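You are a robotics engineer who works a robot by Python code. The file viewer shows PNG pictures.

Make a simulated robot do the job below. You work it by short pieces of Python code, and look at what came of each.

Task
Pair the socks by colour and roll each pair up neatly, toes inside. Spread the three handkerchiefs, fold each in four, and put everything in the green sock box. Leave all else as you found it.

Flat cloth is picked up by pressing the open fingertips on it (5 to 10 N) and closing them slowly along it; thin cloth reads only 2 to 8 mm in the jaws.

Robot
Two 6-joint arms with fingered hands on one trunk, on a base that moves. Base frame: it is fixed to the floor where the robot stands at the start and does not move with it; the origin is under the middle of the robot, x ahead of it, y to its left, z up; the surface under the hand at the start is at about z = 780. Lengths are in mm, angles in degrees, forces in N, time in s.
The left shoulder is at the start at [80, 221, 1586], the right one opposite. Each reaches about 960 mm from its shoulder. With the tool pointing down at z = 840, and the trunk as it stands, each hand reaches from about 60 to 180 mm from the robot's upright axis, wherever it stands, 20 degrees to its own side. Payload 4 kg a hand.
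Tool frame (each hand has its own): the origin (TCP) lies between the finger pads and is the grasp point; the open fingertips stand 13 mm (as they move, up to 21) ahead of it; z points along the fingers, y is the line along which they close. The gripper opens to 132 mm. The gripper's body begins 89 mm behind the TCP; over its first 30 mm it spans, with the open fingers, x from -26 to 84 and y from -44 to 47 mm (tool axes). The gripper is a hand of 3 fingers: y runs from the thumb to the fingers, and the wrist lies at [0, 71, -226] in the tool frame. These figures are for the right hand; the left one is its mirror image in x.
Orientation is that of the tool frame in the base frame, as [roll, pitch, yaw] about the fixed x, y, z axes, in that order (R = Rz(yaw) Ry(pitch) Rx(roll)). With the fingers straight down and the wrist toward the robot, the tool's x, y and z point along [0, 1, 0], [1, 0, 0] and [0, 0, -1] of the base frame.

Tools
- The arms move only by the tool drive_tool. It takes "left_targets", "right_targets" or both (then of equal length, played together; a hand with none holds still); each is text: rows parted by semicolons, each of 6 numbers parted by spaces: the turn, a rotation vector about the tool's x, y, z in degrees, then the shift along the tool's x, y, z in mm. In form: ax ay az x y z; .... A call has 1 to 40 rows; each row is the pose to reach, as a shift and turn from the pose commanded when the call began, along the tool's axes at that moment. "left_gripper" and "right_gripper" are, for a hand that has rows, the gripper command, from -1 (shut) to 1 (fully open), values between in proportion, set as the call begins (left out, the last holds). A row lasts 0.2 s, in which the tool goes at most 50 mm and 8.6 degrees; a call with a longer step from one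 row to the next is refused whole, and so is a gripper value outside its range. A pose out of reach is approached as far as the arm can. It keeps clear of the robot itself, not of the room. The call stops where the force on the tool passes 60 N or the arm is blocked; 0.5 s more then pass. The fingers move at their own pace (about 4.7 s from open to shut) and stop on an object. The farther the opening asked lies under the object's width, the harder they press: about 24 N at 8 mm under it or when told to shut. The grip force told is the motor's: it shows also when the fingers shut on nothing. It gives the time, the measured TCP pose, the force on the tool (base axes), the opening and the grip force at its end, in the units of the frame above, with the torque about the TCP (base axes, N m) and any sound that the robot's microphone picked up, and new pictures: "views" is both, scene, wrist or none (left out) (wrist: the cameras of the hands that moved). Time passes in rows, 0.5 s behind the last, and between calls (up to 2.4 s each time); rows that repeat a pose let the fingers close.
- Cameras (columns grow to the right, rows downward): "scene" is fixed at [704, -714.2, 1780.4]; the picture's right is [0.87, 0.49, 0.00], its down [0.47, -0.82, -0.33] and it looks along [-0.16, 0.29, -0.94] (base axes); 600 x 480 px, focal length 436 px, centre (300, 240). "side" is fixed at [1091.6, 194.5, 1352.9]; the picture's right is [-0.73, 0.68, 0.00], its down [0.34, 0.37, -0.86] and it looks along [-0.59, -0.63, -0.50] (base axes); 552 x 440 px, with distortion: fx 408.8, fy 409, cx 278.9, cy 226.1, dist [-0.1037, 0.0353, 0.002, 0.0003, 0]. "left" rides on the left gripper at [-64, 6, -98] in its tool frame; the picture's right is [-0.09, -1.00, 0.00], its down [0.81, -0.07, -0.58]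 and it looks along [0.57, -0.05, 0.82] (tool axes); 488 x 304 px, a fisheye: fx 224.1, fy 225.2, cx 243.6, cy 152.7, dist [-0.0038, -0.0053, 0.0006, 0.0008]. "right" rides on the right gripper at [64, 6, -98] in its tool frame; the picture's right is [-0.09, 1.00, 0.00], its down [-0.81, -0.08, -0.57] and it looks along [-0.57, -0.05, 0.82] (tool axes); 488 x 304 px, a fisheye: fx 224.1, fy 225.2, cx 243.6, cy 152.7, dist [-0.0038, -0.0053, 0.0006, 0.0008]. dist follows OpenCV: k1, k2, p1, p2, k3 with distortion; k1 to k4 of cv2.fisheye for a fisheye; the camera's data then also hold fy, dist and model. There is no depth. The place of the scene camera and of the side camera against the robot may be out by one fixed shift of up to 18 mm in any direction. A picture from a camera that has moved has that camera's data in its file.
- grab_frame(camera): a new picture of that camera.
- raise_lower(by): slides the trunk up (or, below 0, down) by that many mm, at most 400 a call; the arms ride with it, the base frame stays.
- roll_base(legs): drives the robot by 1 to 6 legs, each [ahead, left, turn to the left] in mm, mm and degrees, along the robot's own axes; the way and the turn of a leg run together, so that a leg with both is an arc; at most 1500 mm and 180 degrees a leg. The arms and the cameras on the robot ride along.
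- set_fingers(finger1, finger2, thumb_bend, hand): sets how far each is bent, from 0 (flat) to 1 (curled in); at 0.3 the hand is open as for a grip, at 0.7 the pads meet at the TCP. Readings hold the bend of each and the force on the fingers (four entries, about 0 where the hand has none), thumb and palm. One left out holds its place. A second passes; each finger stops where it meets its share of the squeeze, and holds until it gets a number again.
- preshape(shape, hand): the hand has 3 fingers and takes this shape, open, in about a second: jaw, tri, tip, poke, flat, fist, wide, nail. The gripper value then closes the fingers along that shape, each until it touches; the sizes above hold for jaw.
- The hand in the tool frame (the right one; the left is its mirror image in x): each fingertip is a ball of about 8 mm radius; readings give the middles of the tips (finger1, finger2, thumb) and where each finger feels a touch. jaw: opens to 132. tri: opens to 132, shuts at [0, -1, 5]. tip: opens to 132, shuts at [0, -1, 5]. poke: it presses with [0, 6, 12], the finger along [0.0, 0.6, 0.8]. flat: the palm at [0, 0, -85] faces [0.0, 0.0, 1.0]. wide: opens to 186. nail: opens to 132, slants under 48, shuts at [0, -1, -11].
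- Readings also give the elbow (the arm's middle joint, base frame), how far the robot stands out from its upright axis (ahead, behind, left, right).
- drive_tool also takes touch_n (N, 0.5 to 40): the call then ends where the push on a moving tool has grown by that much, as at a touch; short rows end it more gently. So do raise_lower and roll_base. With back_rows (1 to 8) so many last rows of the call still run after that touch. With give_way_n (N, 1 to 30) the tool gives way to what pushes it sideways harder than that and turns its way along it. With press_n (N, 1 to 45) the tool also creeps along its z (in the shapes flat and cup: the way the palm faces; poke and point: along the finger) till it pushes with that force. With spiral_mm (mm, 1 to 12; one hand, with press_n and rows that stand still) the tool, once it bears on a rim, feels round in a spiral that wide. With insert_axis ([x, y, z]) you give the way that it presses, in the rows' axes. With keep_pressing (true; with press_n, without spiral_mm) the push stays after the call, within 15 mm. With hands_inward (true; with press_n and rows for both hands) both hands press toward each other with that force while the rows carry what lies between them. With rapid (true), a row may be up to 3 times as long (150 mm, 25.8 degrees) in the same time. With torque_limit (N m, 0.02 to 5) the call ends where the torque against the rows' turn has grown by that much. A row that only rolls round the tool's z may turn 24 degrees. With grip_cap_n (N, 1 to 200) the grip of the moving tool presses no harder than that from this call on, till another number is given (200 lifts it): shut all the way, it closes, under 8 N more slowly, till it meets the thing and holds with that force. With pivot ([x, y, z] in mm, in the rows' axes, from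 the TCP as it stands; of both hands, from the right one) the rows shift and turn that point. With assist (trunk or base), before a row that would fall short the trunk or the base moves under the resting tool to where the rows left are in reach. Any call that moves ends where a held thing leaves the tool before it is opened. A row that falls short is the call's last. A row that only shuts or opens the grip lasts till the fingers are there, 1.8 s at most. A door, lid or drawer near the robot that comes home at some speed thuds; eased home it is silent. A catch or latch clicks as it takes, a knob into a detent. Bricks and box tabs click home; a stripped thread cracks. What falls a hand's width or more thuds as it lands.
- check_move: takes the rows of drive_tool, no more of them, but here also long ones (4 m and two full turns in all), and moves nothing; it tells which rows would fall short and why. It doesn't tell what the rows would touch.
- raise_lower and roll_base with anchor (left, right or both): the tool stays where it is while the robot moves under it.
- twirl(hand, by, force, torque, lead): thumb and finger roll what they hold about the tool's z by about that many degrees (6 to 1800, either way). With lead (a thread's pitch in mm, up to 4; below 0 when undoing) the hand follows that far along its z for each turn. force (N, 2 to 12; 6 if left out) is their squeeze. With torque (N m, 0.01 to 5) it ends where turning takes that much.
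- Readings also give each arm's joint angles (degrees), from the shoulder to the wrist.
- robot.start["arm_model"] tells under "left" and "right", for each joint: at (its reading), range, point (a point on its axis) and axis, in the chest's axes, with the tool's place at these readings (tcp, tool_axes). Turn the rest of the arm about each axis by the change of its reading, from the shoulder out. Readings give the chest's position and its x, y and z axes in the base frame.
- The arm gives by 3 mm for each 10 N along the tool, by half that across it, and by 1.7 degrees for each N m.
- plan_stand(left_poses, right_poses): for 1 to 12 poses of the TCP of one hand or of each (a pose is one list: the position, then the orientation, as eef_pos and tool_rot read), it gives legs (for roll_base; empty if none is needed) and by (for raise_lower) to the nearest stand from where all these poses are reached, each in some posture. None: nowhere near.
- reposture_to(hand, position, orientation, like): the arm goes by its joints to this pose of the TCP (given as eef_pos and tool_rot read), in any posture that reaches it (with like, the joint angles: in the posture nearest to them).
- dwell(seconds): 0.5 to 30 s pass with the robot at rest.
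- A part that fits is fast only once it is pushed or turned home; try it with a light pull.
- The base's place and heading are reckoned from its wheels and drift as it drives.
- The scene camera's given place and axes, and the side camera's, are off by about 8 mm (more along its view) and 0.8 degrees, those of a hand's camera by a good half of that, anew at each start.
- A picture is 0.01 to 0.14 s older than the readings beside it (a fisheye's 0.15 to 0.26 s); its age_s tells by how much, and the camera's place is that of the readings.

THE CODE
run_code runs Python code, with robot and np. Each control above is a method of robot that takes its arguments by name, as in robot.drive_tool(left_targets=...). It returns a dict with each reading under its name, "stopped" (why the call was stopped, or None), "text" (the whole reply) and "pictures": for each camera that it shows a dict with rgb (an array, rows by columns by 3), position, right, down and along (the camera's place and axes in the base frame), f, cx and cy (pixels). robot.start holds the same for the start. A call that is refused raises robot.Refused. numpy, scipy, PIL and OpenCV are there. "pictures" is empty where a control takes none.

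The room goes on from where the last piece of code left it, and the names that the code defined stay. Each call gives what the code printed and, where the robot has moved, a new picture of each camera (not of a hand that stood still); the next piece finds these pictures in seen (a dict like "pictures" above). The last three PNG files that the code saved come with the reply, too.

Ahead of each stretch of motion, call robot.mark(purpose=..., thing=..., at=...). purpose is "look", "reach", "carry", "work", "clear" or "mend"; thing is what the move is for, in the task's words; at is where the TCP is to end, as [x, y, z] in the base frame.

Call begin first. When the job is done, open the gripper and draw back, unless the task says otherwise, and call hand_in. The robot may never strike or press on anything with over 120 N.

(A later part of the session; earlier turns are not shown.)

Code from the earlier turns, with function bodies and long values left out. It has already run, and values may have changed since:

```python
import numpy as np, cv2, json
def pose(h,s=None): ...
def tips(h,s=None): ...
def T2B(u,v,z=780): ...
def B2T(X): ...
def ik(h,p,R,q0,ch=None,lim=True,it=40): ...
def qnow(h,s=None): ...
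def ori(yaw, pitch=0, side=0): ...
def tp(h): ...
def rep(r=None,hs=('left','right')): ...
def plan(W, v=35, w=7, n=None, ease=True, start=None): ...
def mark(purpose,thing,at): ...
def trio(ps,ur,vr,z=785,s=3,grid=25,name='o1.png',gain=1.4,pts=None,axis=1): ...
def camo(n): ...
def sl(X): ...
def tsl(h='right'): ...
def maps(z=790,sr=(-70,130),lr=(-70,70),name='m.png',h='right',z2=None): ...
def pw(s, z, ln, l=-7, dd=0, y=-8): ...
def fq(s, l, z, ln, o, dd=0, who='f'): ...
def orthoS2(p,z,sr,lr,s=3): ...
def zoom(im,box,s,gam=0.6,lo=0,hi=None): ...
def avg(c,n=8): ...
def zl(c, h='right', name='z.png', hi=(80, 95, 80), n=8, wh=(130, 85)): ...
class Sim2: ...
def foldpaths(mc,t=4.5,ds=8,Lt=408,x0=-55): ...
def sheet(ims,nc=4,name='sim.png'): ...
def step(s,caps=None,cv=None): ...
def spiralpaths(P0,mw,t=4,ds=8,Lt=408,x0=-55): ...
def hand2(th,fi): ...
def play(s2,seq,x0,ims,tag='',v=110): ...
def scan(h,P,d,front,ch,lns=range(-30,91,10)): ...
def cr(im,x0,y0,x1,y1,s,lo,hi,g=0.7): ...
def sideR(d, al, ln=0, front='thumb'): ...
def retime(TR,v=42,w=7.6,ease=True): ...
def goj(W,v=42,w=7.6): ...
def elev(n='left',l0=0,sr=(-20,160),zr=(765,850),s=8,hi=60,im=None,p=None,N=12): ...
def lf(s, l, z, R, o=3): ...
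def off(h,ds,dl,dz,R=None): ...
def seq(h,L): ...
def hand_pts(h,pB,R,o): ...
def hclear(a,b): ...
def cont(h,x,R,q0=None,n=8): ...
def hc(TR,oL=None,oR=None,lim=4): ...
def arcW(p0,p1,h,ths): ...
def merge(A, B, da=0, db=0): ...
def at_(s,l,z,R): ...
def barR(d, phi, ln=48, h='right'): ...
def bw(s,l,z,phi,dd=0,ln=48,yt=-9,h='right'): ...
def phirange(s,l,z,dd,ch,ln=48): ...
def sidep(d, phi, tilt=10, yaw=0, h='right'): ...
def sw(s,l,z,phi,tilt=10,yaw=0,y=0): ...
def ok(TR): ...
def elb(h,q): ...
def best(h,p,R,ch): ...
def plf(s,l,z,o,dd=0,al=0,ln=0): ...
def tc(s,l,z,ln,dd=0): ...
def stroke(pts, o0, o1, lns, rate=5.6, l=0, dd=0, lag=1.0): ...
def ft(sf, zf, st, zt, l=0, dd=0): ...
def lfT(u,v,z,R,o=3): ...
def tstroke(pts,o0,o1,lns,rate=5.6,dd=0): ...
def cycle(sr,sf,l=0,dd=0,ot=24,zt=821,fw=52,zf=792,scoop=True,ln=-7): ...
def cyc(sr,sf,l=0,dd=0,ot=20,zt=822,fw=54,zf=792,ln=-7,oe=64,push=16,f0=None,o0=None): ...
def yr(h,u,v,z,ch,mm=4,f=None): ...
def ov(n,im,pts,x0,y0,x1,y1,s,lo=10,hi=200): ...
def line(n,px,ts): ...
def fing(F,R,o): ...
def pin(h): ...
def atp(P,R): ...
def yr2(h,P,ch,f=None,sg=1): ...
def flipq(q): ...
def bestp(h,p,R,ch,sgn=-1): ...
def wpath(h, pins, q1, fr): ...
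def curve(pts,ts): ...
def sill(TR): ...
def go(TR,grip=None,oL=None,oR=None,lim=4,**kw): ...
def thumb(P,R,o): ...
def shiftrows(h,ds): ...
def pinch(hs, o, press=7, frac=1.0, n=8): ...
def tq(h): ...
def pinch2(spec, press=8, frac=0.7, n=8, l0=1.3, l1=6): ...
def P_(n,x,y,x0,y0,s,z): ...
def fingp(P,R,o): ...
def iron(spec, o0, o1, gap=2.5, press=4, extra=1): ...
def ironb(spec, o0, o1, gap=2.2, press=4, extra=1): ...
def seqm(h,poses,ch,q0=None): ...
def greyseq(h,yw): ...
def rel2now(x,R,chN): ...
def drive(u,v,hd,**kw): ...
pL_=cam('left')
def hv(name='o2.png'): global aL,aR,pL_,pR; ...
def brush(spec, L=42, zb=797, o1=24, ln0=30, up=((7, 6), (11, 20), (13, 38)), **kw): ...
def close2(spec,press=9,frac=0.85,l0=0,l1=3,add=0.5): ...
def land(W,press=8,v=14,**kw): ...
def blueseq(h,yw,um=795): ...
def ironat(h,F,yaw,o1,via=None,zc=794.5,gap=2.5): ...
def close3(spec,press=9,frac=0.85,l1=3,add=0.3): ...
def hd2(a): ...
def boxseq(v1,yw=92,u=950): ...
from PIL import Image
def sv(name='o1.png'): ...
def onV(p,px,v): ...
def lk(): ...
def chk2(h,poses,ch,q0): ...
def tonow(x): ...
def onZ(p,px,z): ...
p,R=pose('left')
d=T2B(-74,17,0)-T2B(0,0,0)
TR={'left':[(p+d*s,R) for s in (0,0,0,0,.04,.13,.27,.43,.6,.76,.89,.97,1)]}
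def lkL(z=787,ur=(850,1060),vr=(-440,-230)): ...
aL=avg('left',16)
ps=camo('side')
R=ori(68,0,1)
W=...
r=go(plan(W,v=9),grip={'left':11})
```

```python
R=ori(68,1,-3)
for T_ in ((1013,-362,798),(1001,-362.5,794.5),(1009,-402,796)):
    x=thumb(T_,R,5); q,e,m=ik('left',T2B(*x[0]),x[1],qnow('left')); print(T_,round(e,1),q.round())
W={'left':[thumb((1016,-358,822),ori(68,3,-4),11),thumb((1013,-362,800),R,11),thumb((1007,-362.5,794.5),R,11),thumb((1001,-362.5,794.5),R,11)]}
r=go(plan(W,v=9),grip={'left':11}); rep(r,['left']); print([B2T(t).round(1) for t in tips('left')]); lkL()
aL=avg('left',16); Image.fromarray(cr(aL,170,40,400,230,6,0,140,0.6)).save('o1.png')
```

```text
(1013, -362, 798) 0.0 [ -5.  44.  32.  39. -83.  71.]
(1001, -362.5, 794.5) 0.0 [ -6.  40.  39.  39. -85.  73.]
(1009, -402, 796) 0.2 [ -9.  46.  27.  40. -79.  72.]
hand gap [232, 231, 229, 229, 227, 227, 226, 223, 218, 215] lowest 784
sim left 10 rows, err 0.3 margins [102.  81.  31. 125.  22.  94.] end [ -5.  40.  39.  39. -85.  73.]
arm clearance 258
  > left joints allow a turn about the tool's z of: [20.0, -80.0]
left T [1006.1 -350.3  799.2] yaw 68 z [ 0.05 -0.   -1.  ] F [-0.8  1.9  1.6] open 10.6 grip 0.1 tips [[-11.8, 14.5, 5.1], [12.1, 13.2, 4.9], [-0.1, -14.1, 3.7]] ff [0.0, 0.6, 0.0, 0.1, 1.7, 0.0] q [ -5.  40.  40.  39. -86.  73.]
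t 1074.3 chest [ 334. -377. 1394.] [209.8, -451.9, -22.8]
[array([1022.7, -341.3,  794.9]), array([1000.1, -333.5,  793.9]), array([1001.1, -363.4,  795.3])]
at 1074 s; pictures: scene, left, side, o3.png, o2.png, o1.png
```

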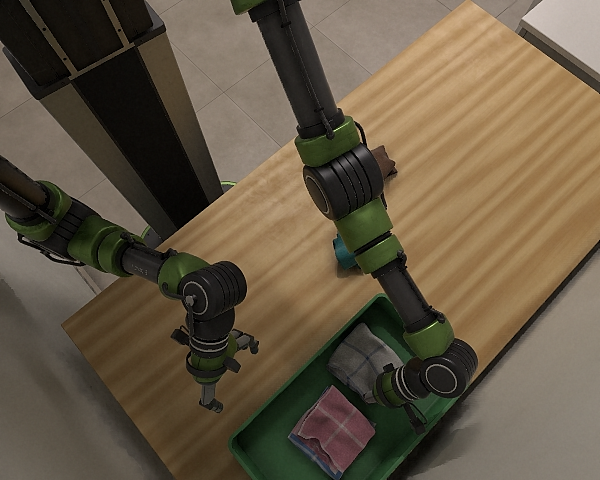

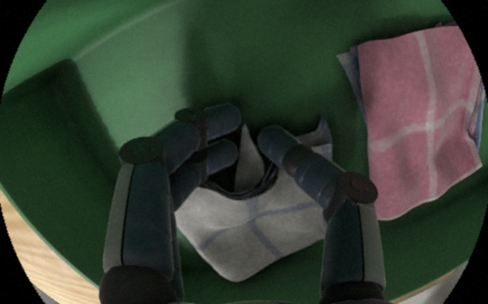

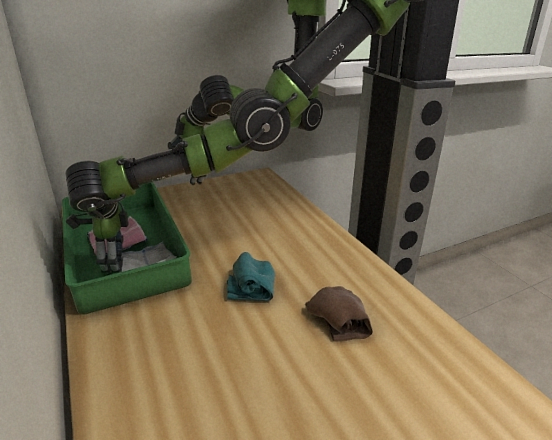

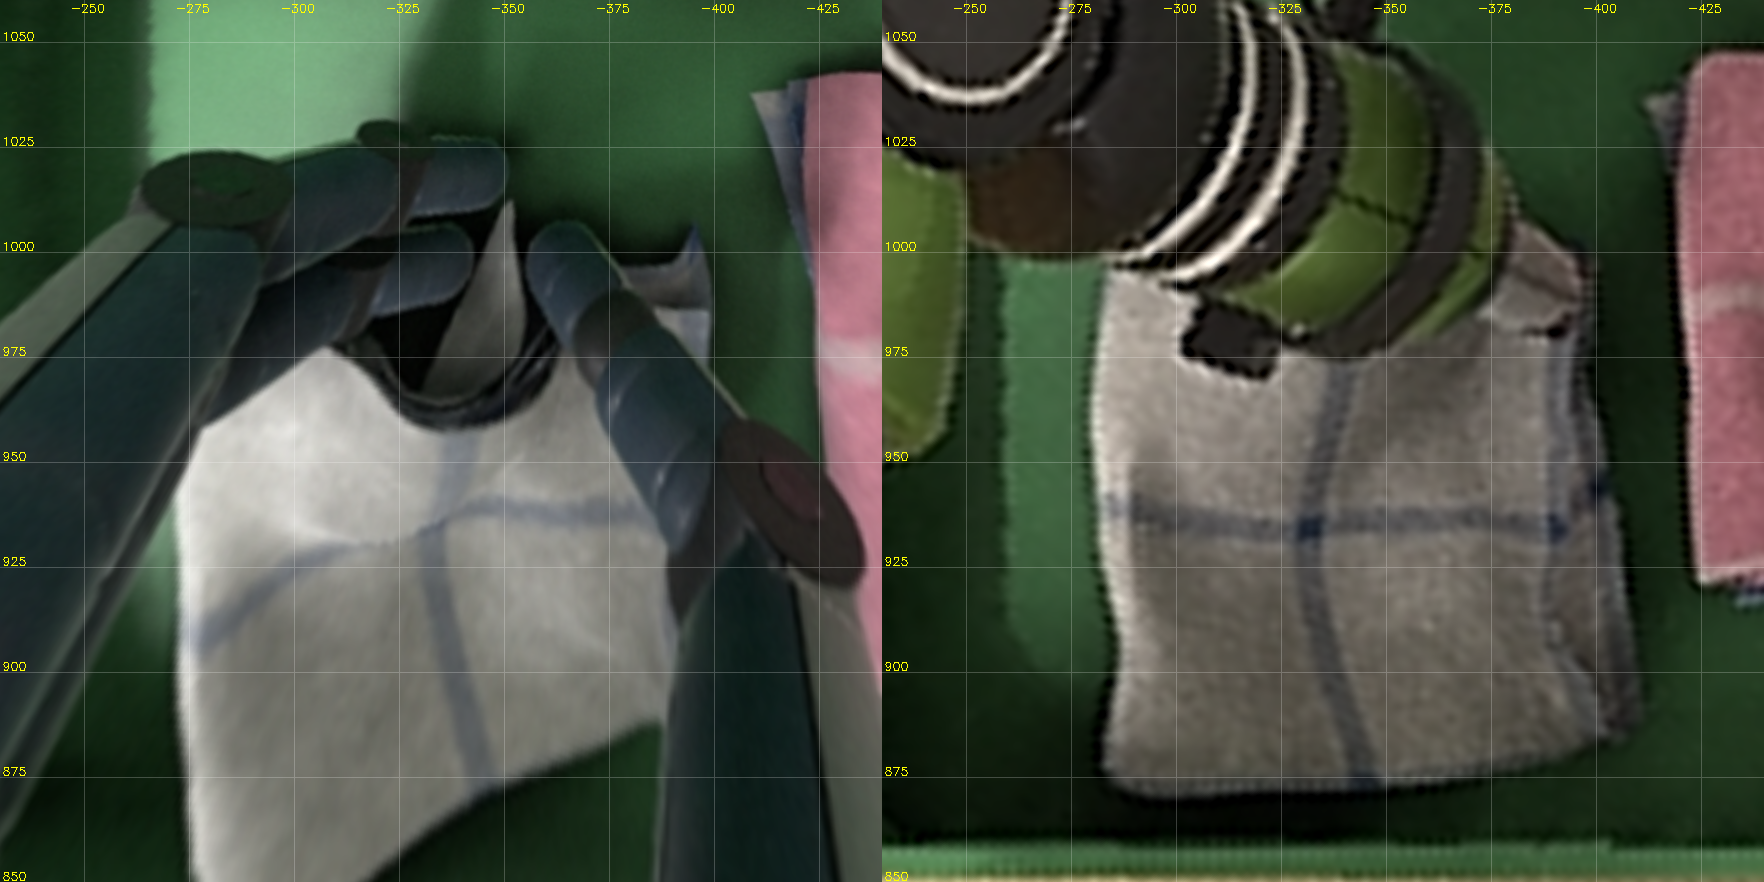

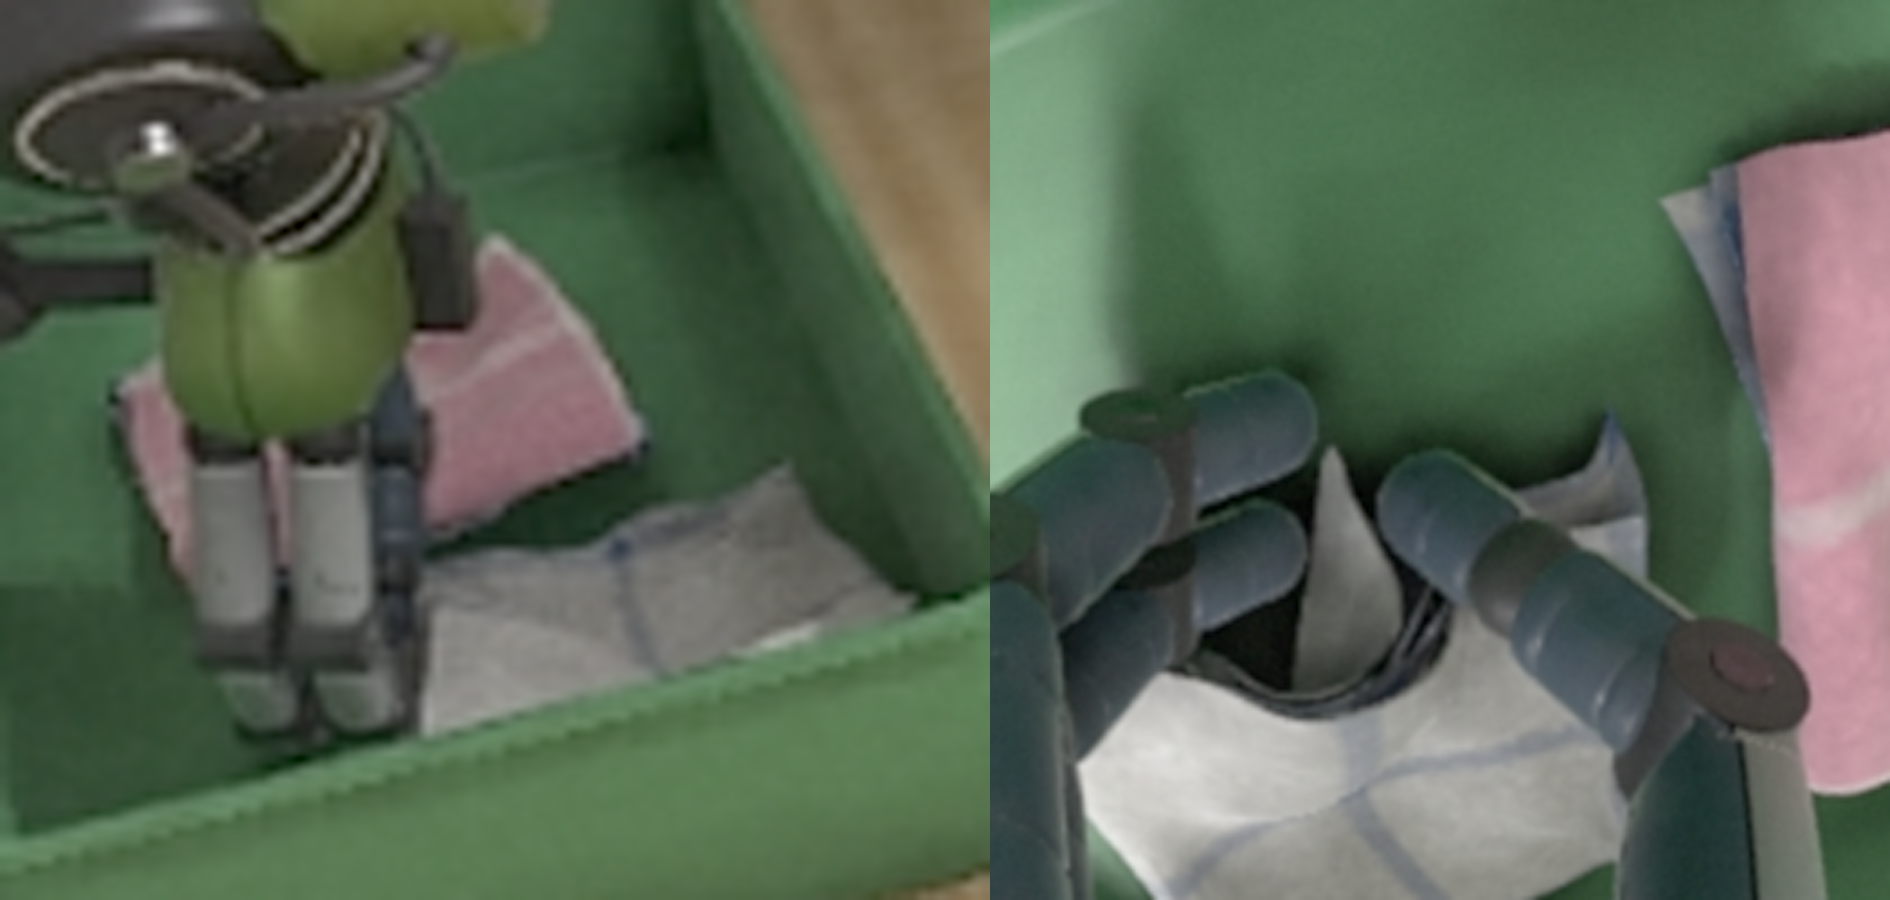

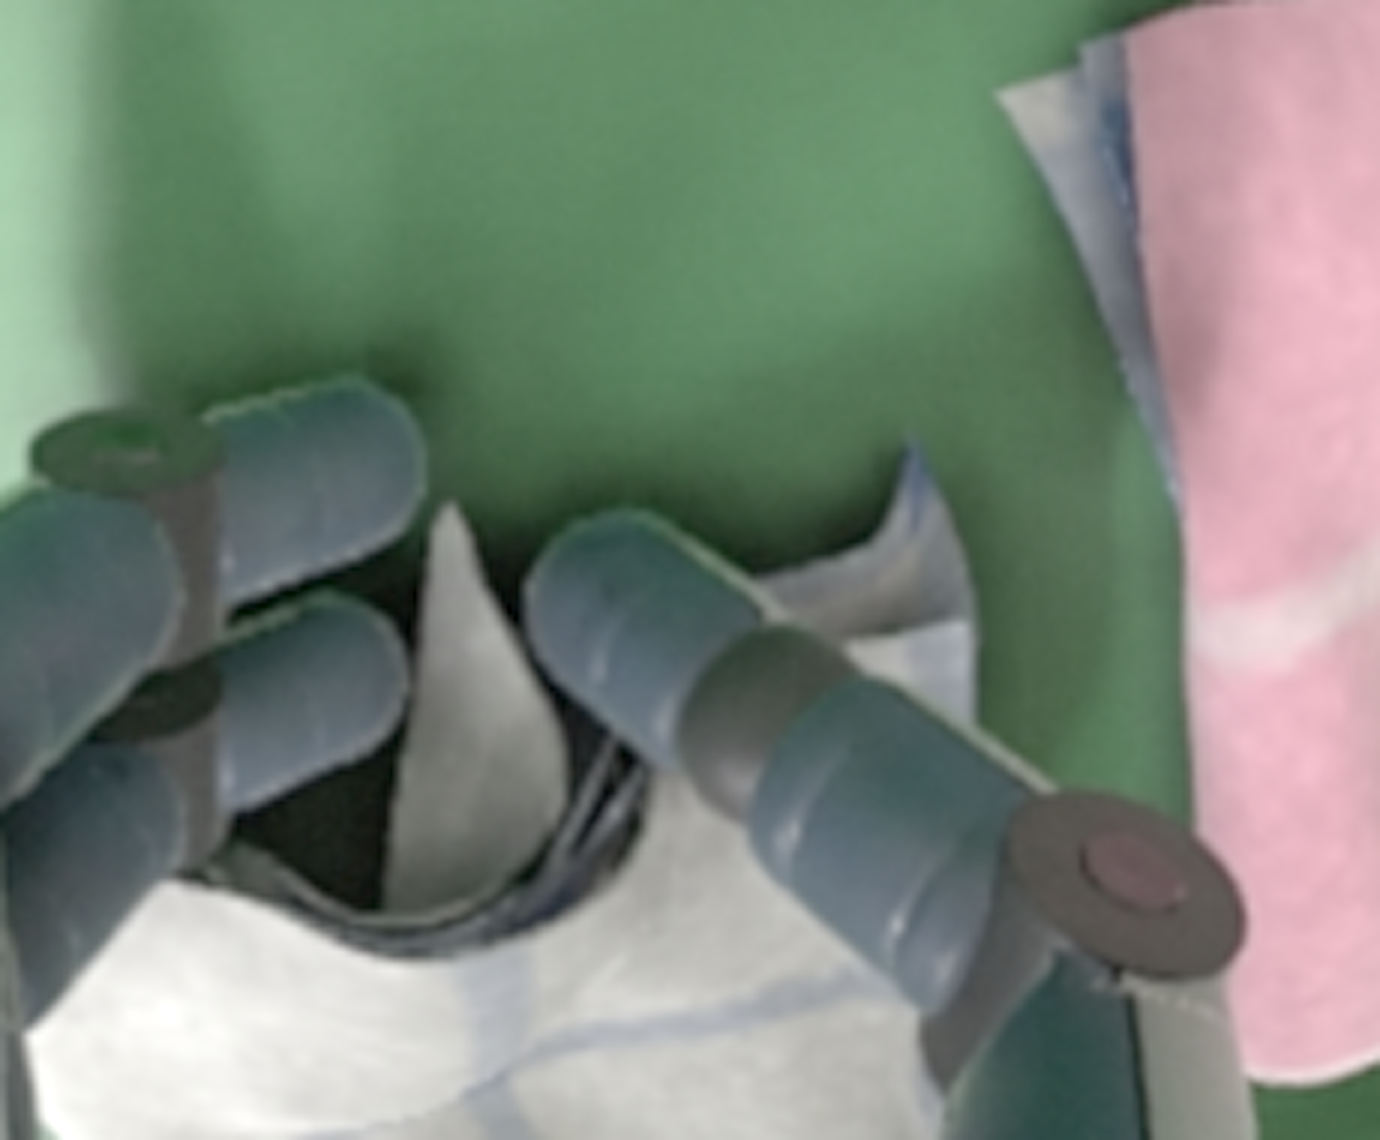

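```python
p,R=pose('left'); y=ori(68)[:,1]; up=np.array([0,0,1.])
TR={'left':[(p+up*0.8-y*s,R) for s in (0.5,2,3.5,4,4)]}
mark('mend','unroll the grey handkerchief corner',(1010,-398,802))
r=go(TR,grip={'left':0}); rep(r,['left'])
aL=avg('left',8); i1=cr(aL,170,40,400,230,4,0,140,0.6)
P=tp('left'); R2=ori(68,1,-4)
r=go(plan({'left':[(tuple(P+[1,-12,3]),R),(tuple(P+[2,-30,4]),R2),(tuple(P+[1,-44,2]),R2)]},v=7)); rep(r,['left']); lkL()
aL=avg('left',8); Image.fromarray(np.concatenate([i1,cr(aL,110,40,340,230,4,0,140,0.6)],1)).save('o1.png')
```

```text
hand gap [215, 213, 212, 212, 212] lowest 785
sim left 5 rows, err 0.1 margins [101.  84.  36. 125.  29.  99.] end [ -6.  40.  39.  39. -85.  73.]
arm clearance 256
  > left joints allow a turn about the tool's z of: [20.0, -80.0]
left T [1005.2 -353.9  798.7] yaw 68 z [ 0.05 -0.   -1.  ] F [-0.8  1.6 -0.7] open 0.0 grip 24.2 tips [[-11.6, -0.7, 4.1], [11.4, 2.6, 4.9], [-0.2, -3.3, 1.8]] ff [0.0, 0.0, 0.0, 0.0, 0.0, 0.0] q [ -6.  39.  40.  39. -86.  73.]
t 1076.6 chest [ 334. -377. 1394.] [209.8, -451.9, -22.8]
hand gap [211, 209, 207, 204, 202, 199, 196, 194, 193] lowest 785
sim left 9 rows, err 0.1 margins [ 97.  81.  32. 124.  30.  98.] end [-10.  43.  34.  40. -80.  74.]
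arm clearance 233
  > left joints allow a turn about the tool's z of: [10.0, -80.0]
left T [1005.6 -398.2  800.8] yaw 68 z [ 0.07 -0.01 -1.  ] F [-0.7  2.2 -0.7] open 0.0 grip 24.2 tips [[-11.6, -0.7, 4.1], [11.4, 2.6, 4.9], [-0.2, -3.3, 1.8]] ff [0.0, 0.0, 0.0, 0.0, 0.1, 0.0] q [-10.  41.  37.  40. -81.  75.]
t 1078.8 chest [ 334. -377. 1394.] [209.8, -451.9, -22.8]
at 1079 s; pictures: scene, left, side, o3.png, o2.png, o1.png
```

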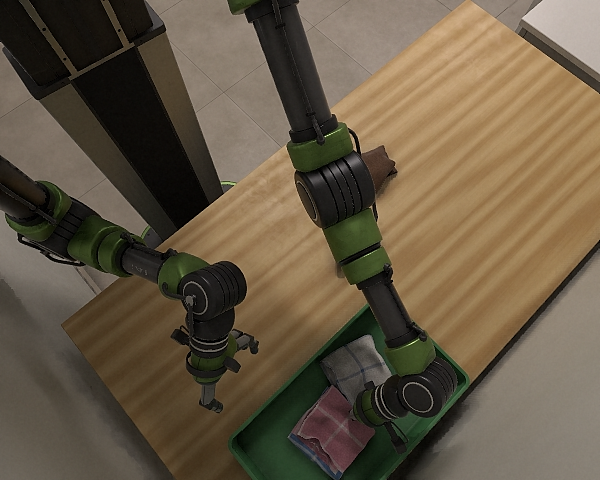

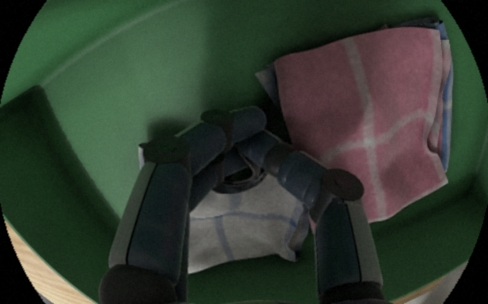

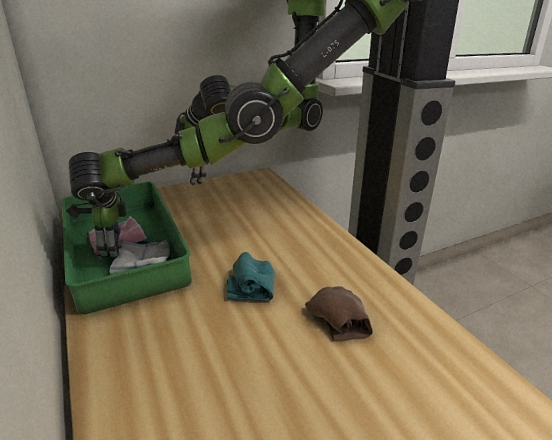

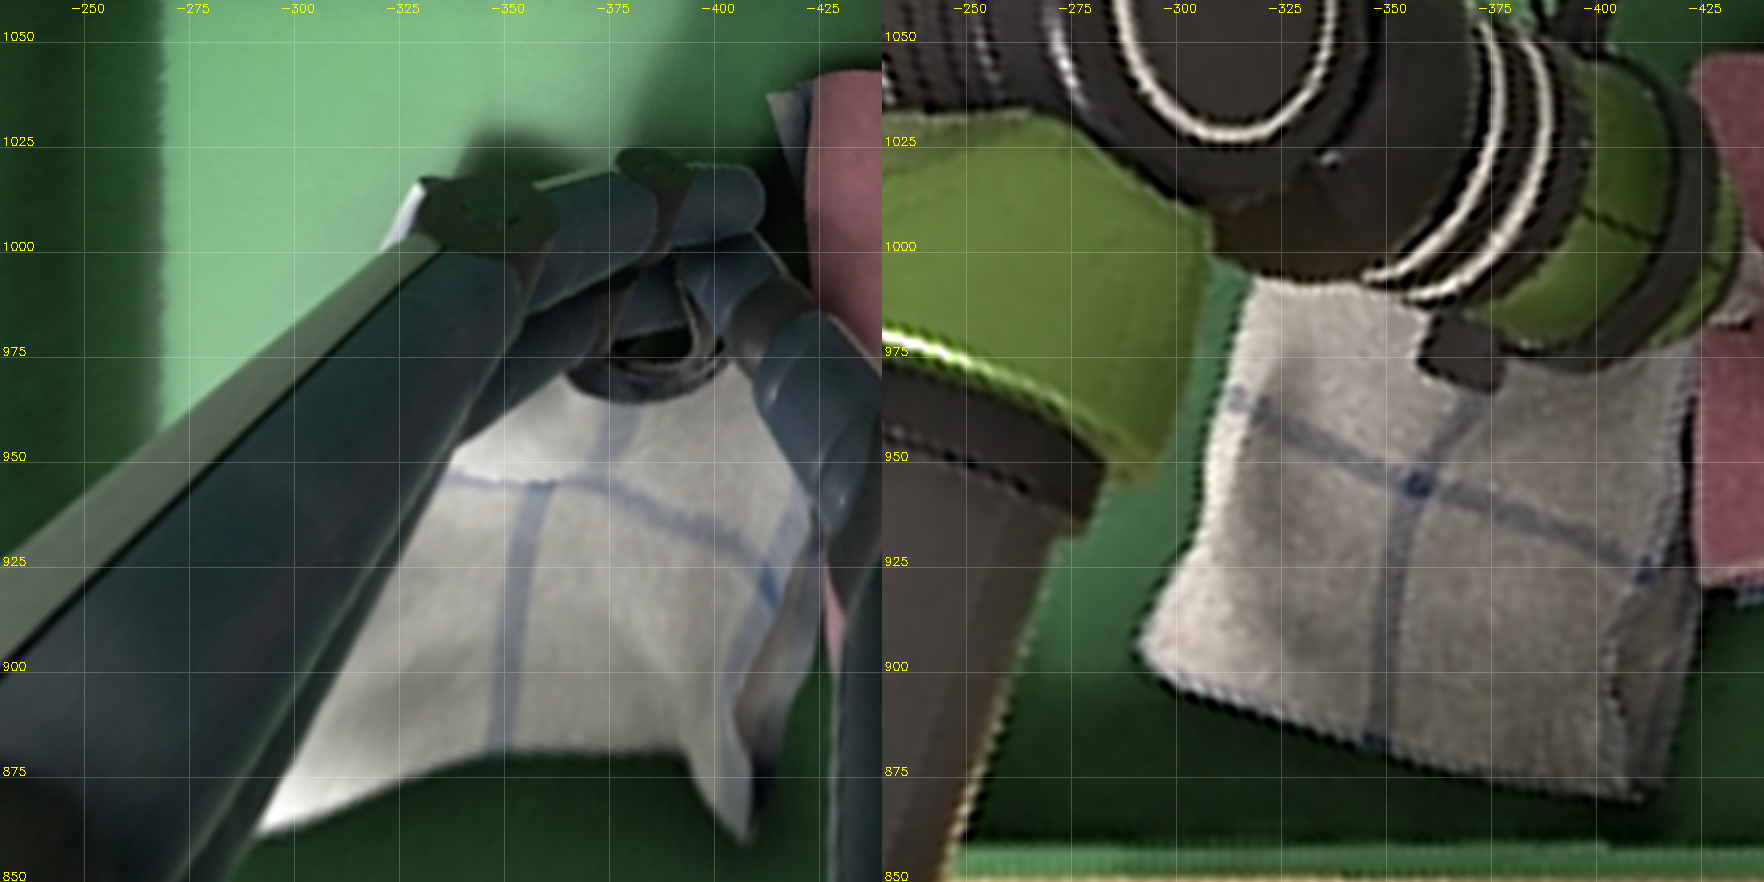

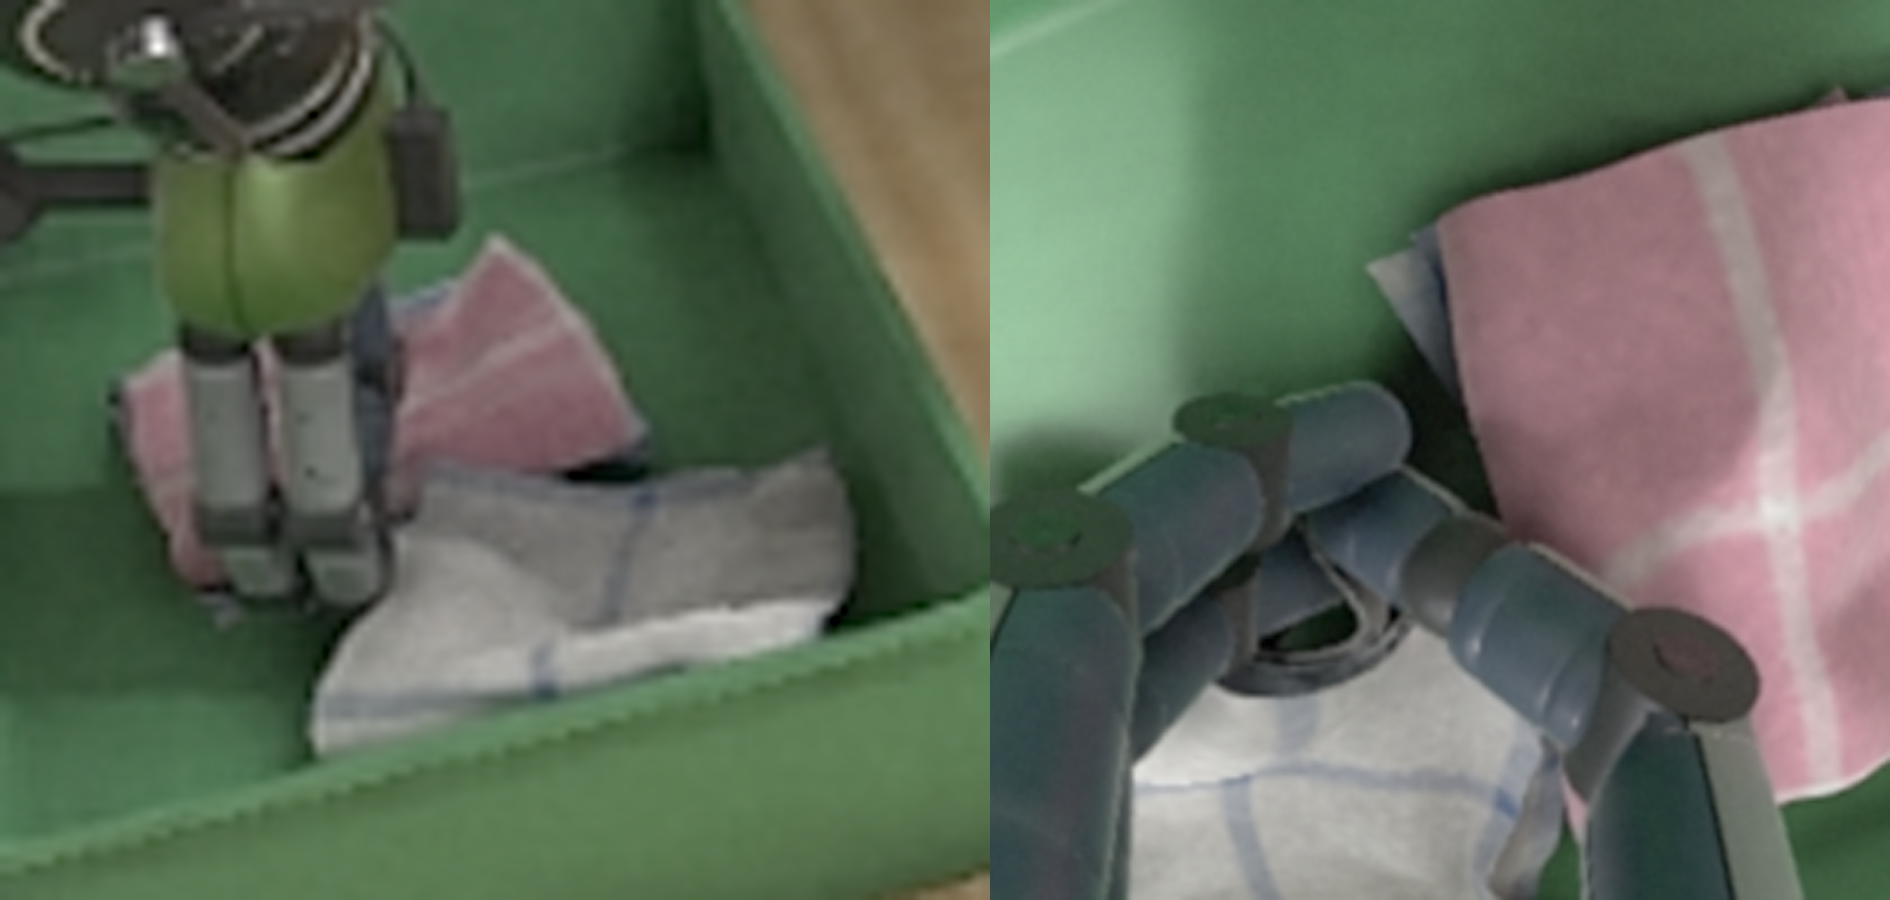

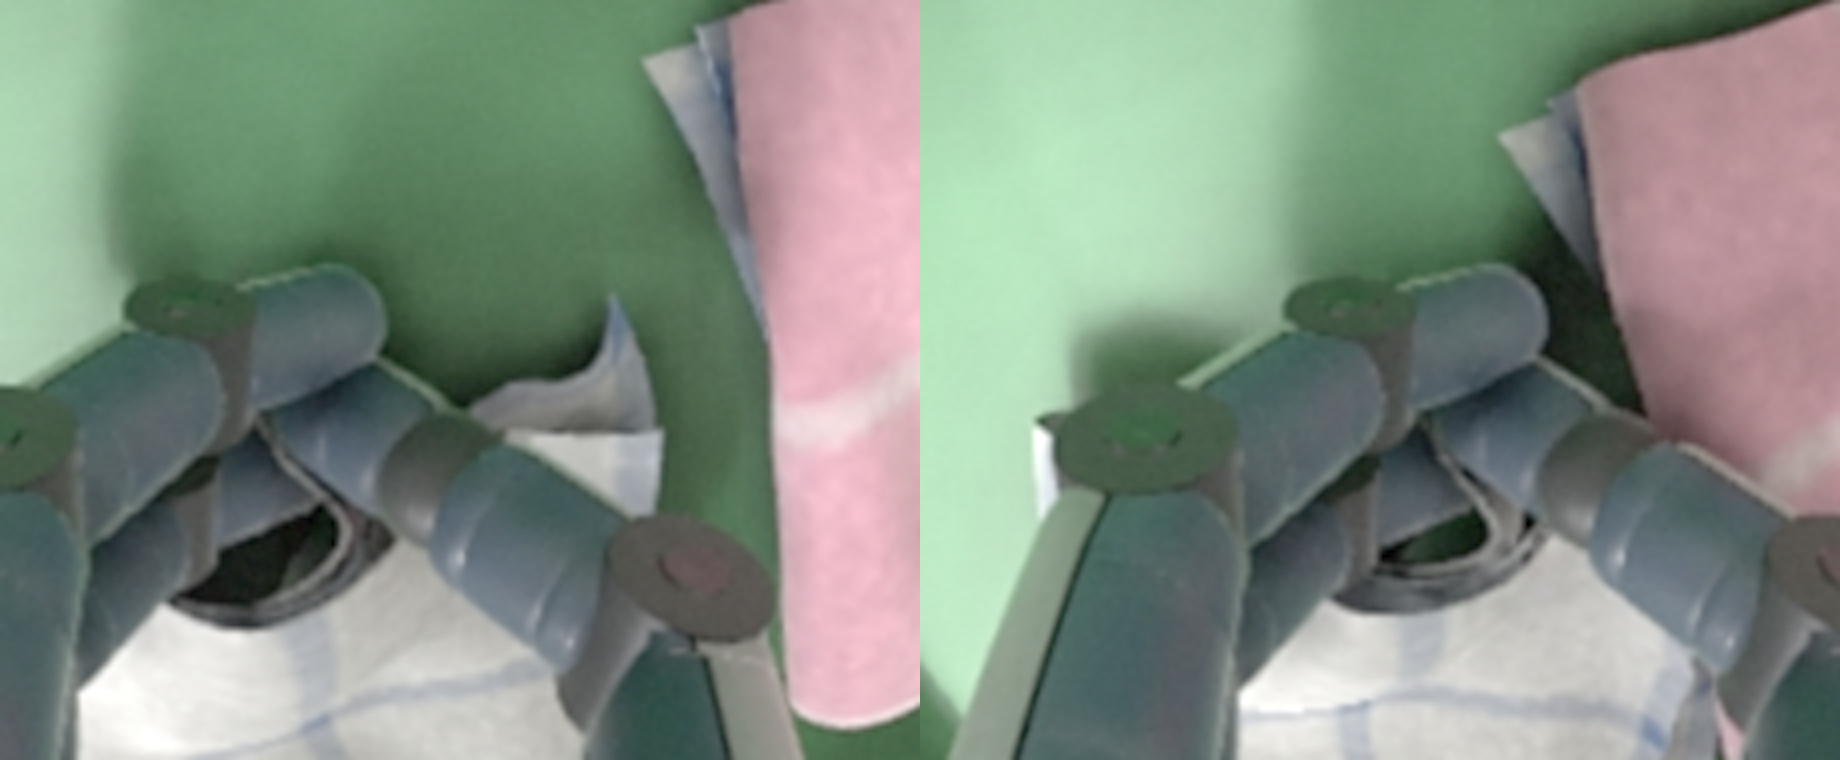

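```python
P=tp('left'); R=ori(68,1,-4)
mark('mend','grip the grey handkerchief anew at its fold',(955,-316,845))
TR={'left':[(T2B(*(P+d)),R) for d in ([0,1,0],[0,3,0],[0,5,0.5],[3,7,5],[6,9,16])]}
W={'left':[(tuple(P+[4,16,40]),R),((985,-350,856),ori(70,0,-2)),((957,-319,846),ori(72,-1,-1))]}
T2=plan(W,v=17,start={'left':TR['left'][-1]}); TR['left']+=T2['left']
r=go(TR,grip={'left':32}); rep(r,['left']); lkL(z=795)
```

```text
hand gap [193, 193, 194, 198, 202, 203, 206, 207, 204, 200, 198, 196, 195, 195] lowest 786
sim left 14 rows, err 0.3 margins [ 97.  82.  33. 123.  16.  86.] end [ -3.  27.  68.  41. -99.  86.]
arm clearance 233
  > left joints allow a turn about the tool's z of: [30.0, -80.0]
left T [ 956.6 -318.6  846.6] yaw 72 z [ 0.01 -0.02 -1.  ] F [-0.7  2.1 -0.1] open 32.3 grip 0.1 tips [[-11.7, 24.6, 5.3], [11.7, 23.9, 5.3], [0.2, -24.5, 4.6]] ff [0.0, 0.1, 0.0, 0.0, 0.0, 0.0] q [  -2.   26.   69.   41. -100.   86.]
t 1082.1 chest [ 334. -377. 1394.] [209.8, -451.9, -22.8]
at 1082 s; pictures: scene, left, side, o3.png, o2.png
```

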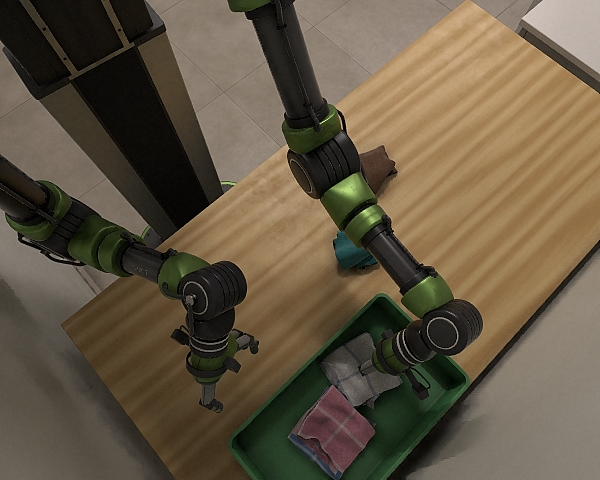

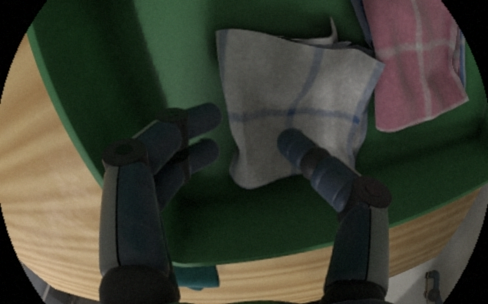

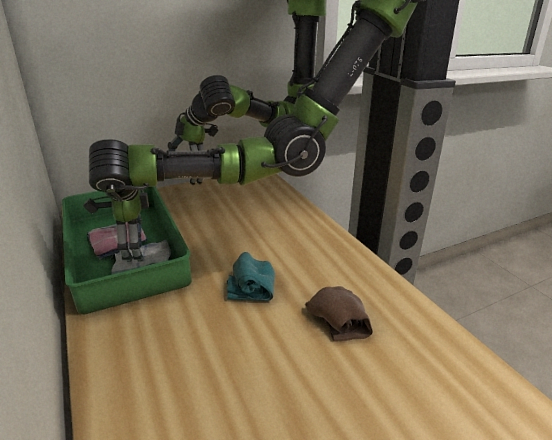

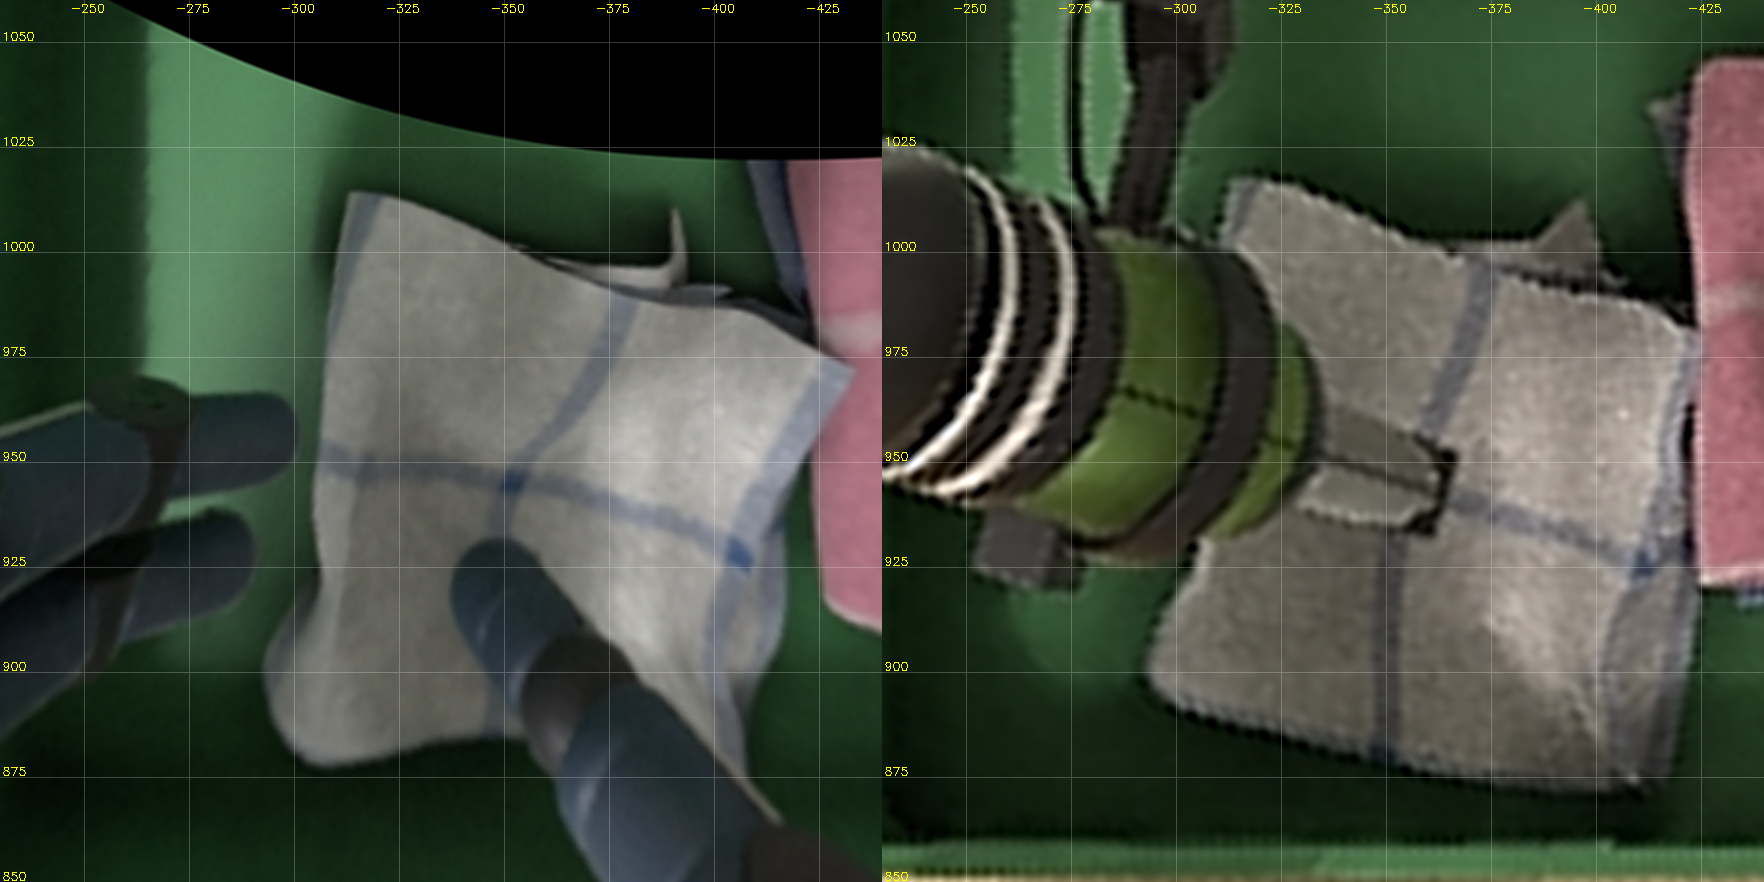

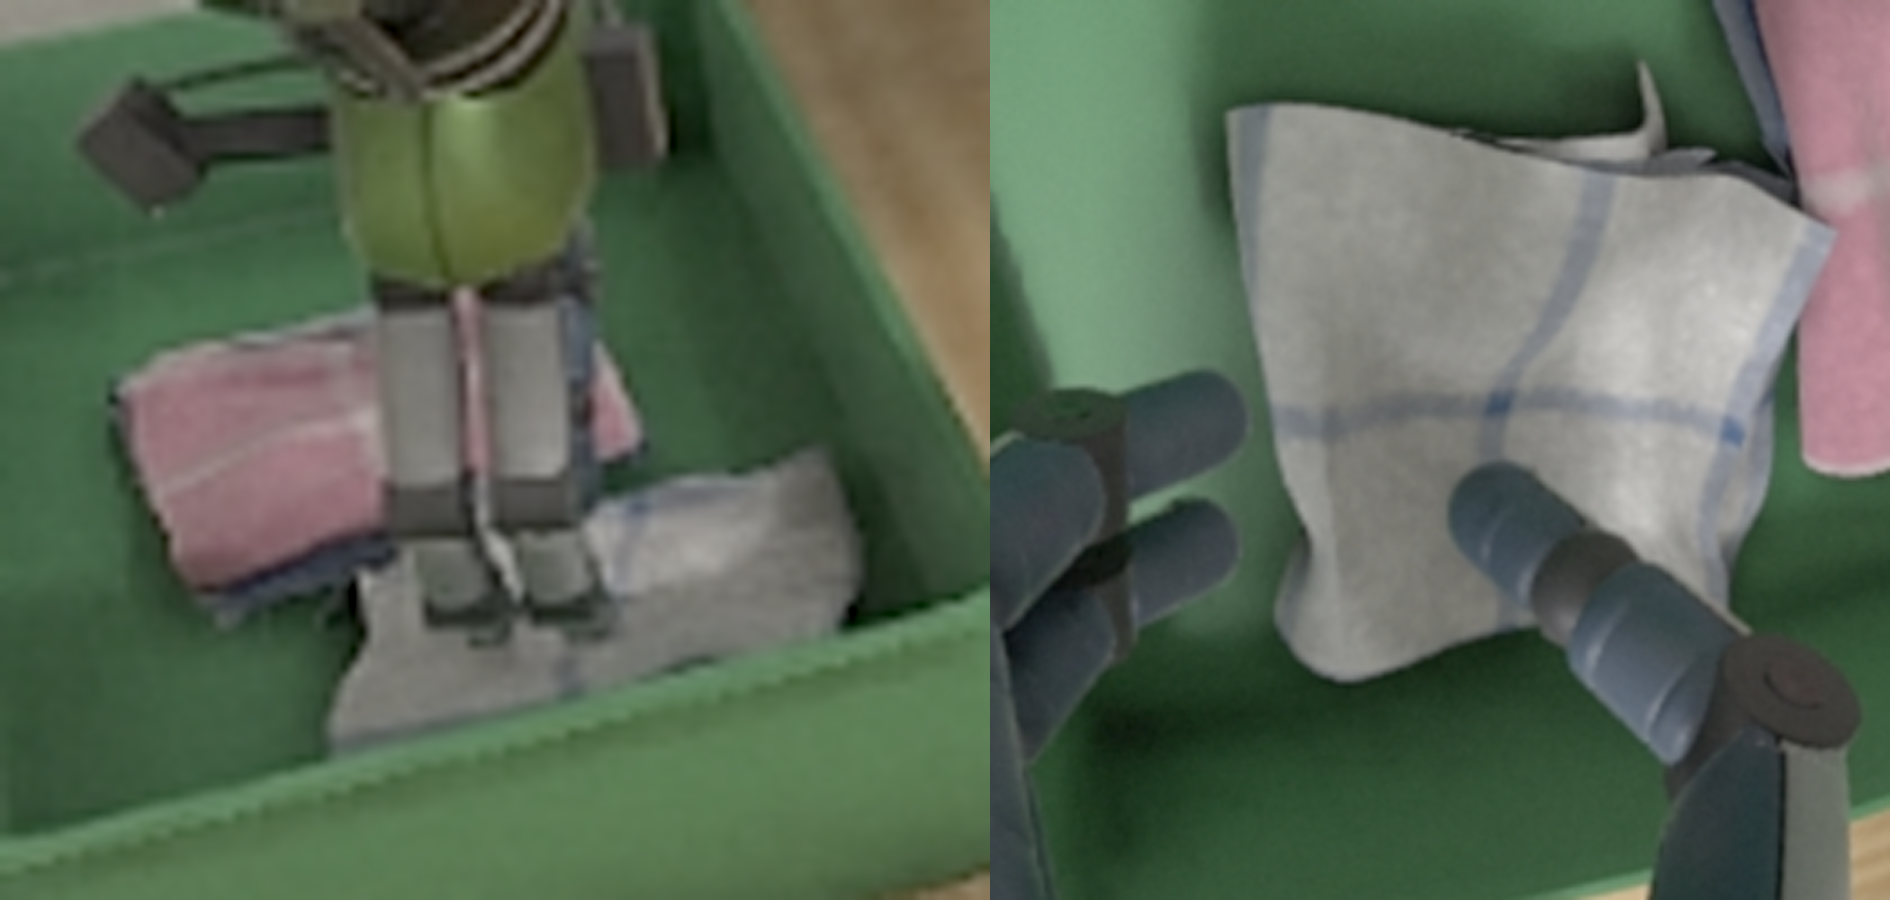

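```python
F=(963.5,-292.5); R=ori(74,-1.6)
r=land({'left':[fingp((*F,820),R,23),fingp((*F,798),R,23)]},press=7,grip={'left':23}); rep(r,['left']); hv()
```

```text
hand gap [190, 196, 199, 201, 202] lowest 789
sim left 5 rows, err 0.3 margins [105.  93.  57. 123.  16.  87.] end [ -2.  28.  59.  41. -94.  82.]
arm clearance 279
left free [-0.1  1.6 -0.4] F 9.7 centre of load y -5.8 (+ = fingers) x 11.0 [1.1, 3.2, 0.0, 0.0, 0.0, 0.1] [[-12.2, 20.7, 5.3], [12.0, 19.1, 5.1], [0.1, -20.3, 3.9]] [ 958.5 -311.7  798.7]
  > left joints allow a turn about the tool's z of: [260.0, -80.0]
left T [ 958.5 -311.7  798.7] yaw 74 z [-0.01 -0.03 -1.  ] F [-1.2  2.3  9.3] open 23.8 grip 0.1 tips [[-12.2, 20.7, 5.3], [12.0, 19.1, 5.1], [0.1, -20.3, 3.9]] ff [1.1, 3.2, 0.0, 0.0, 0.0, 0.1] q [ -1.  28.  59.  41. -93.  81.]
t 1084.5 chest [ 333. -377. 1394.] [209.8, -451.9, -22.8]
at 1085 s; pictures: scene, left, side, o2.png
```

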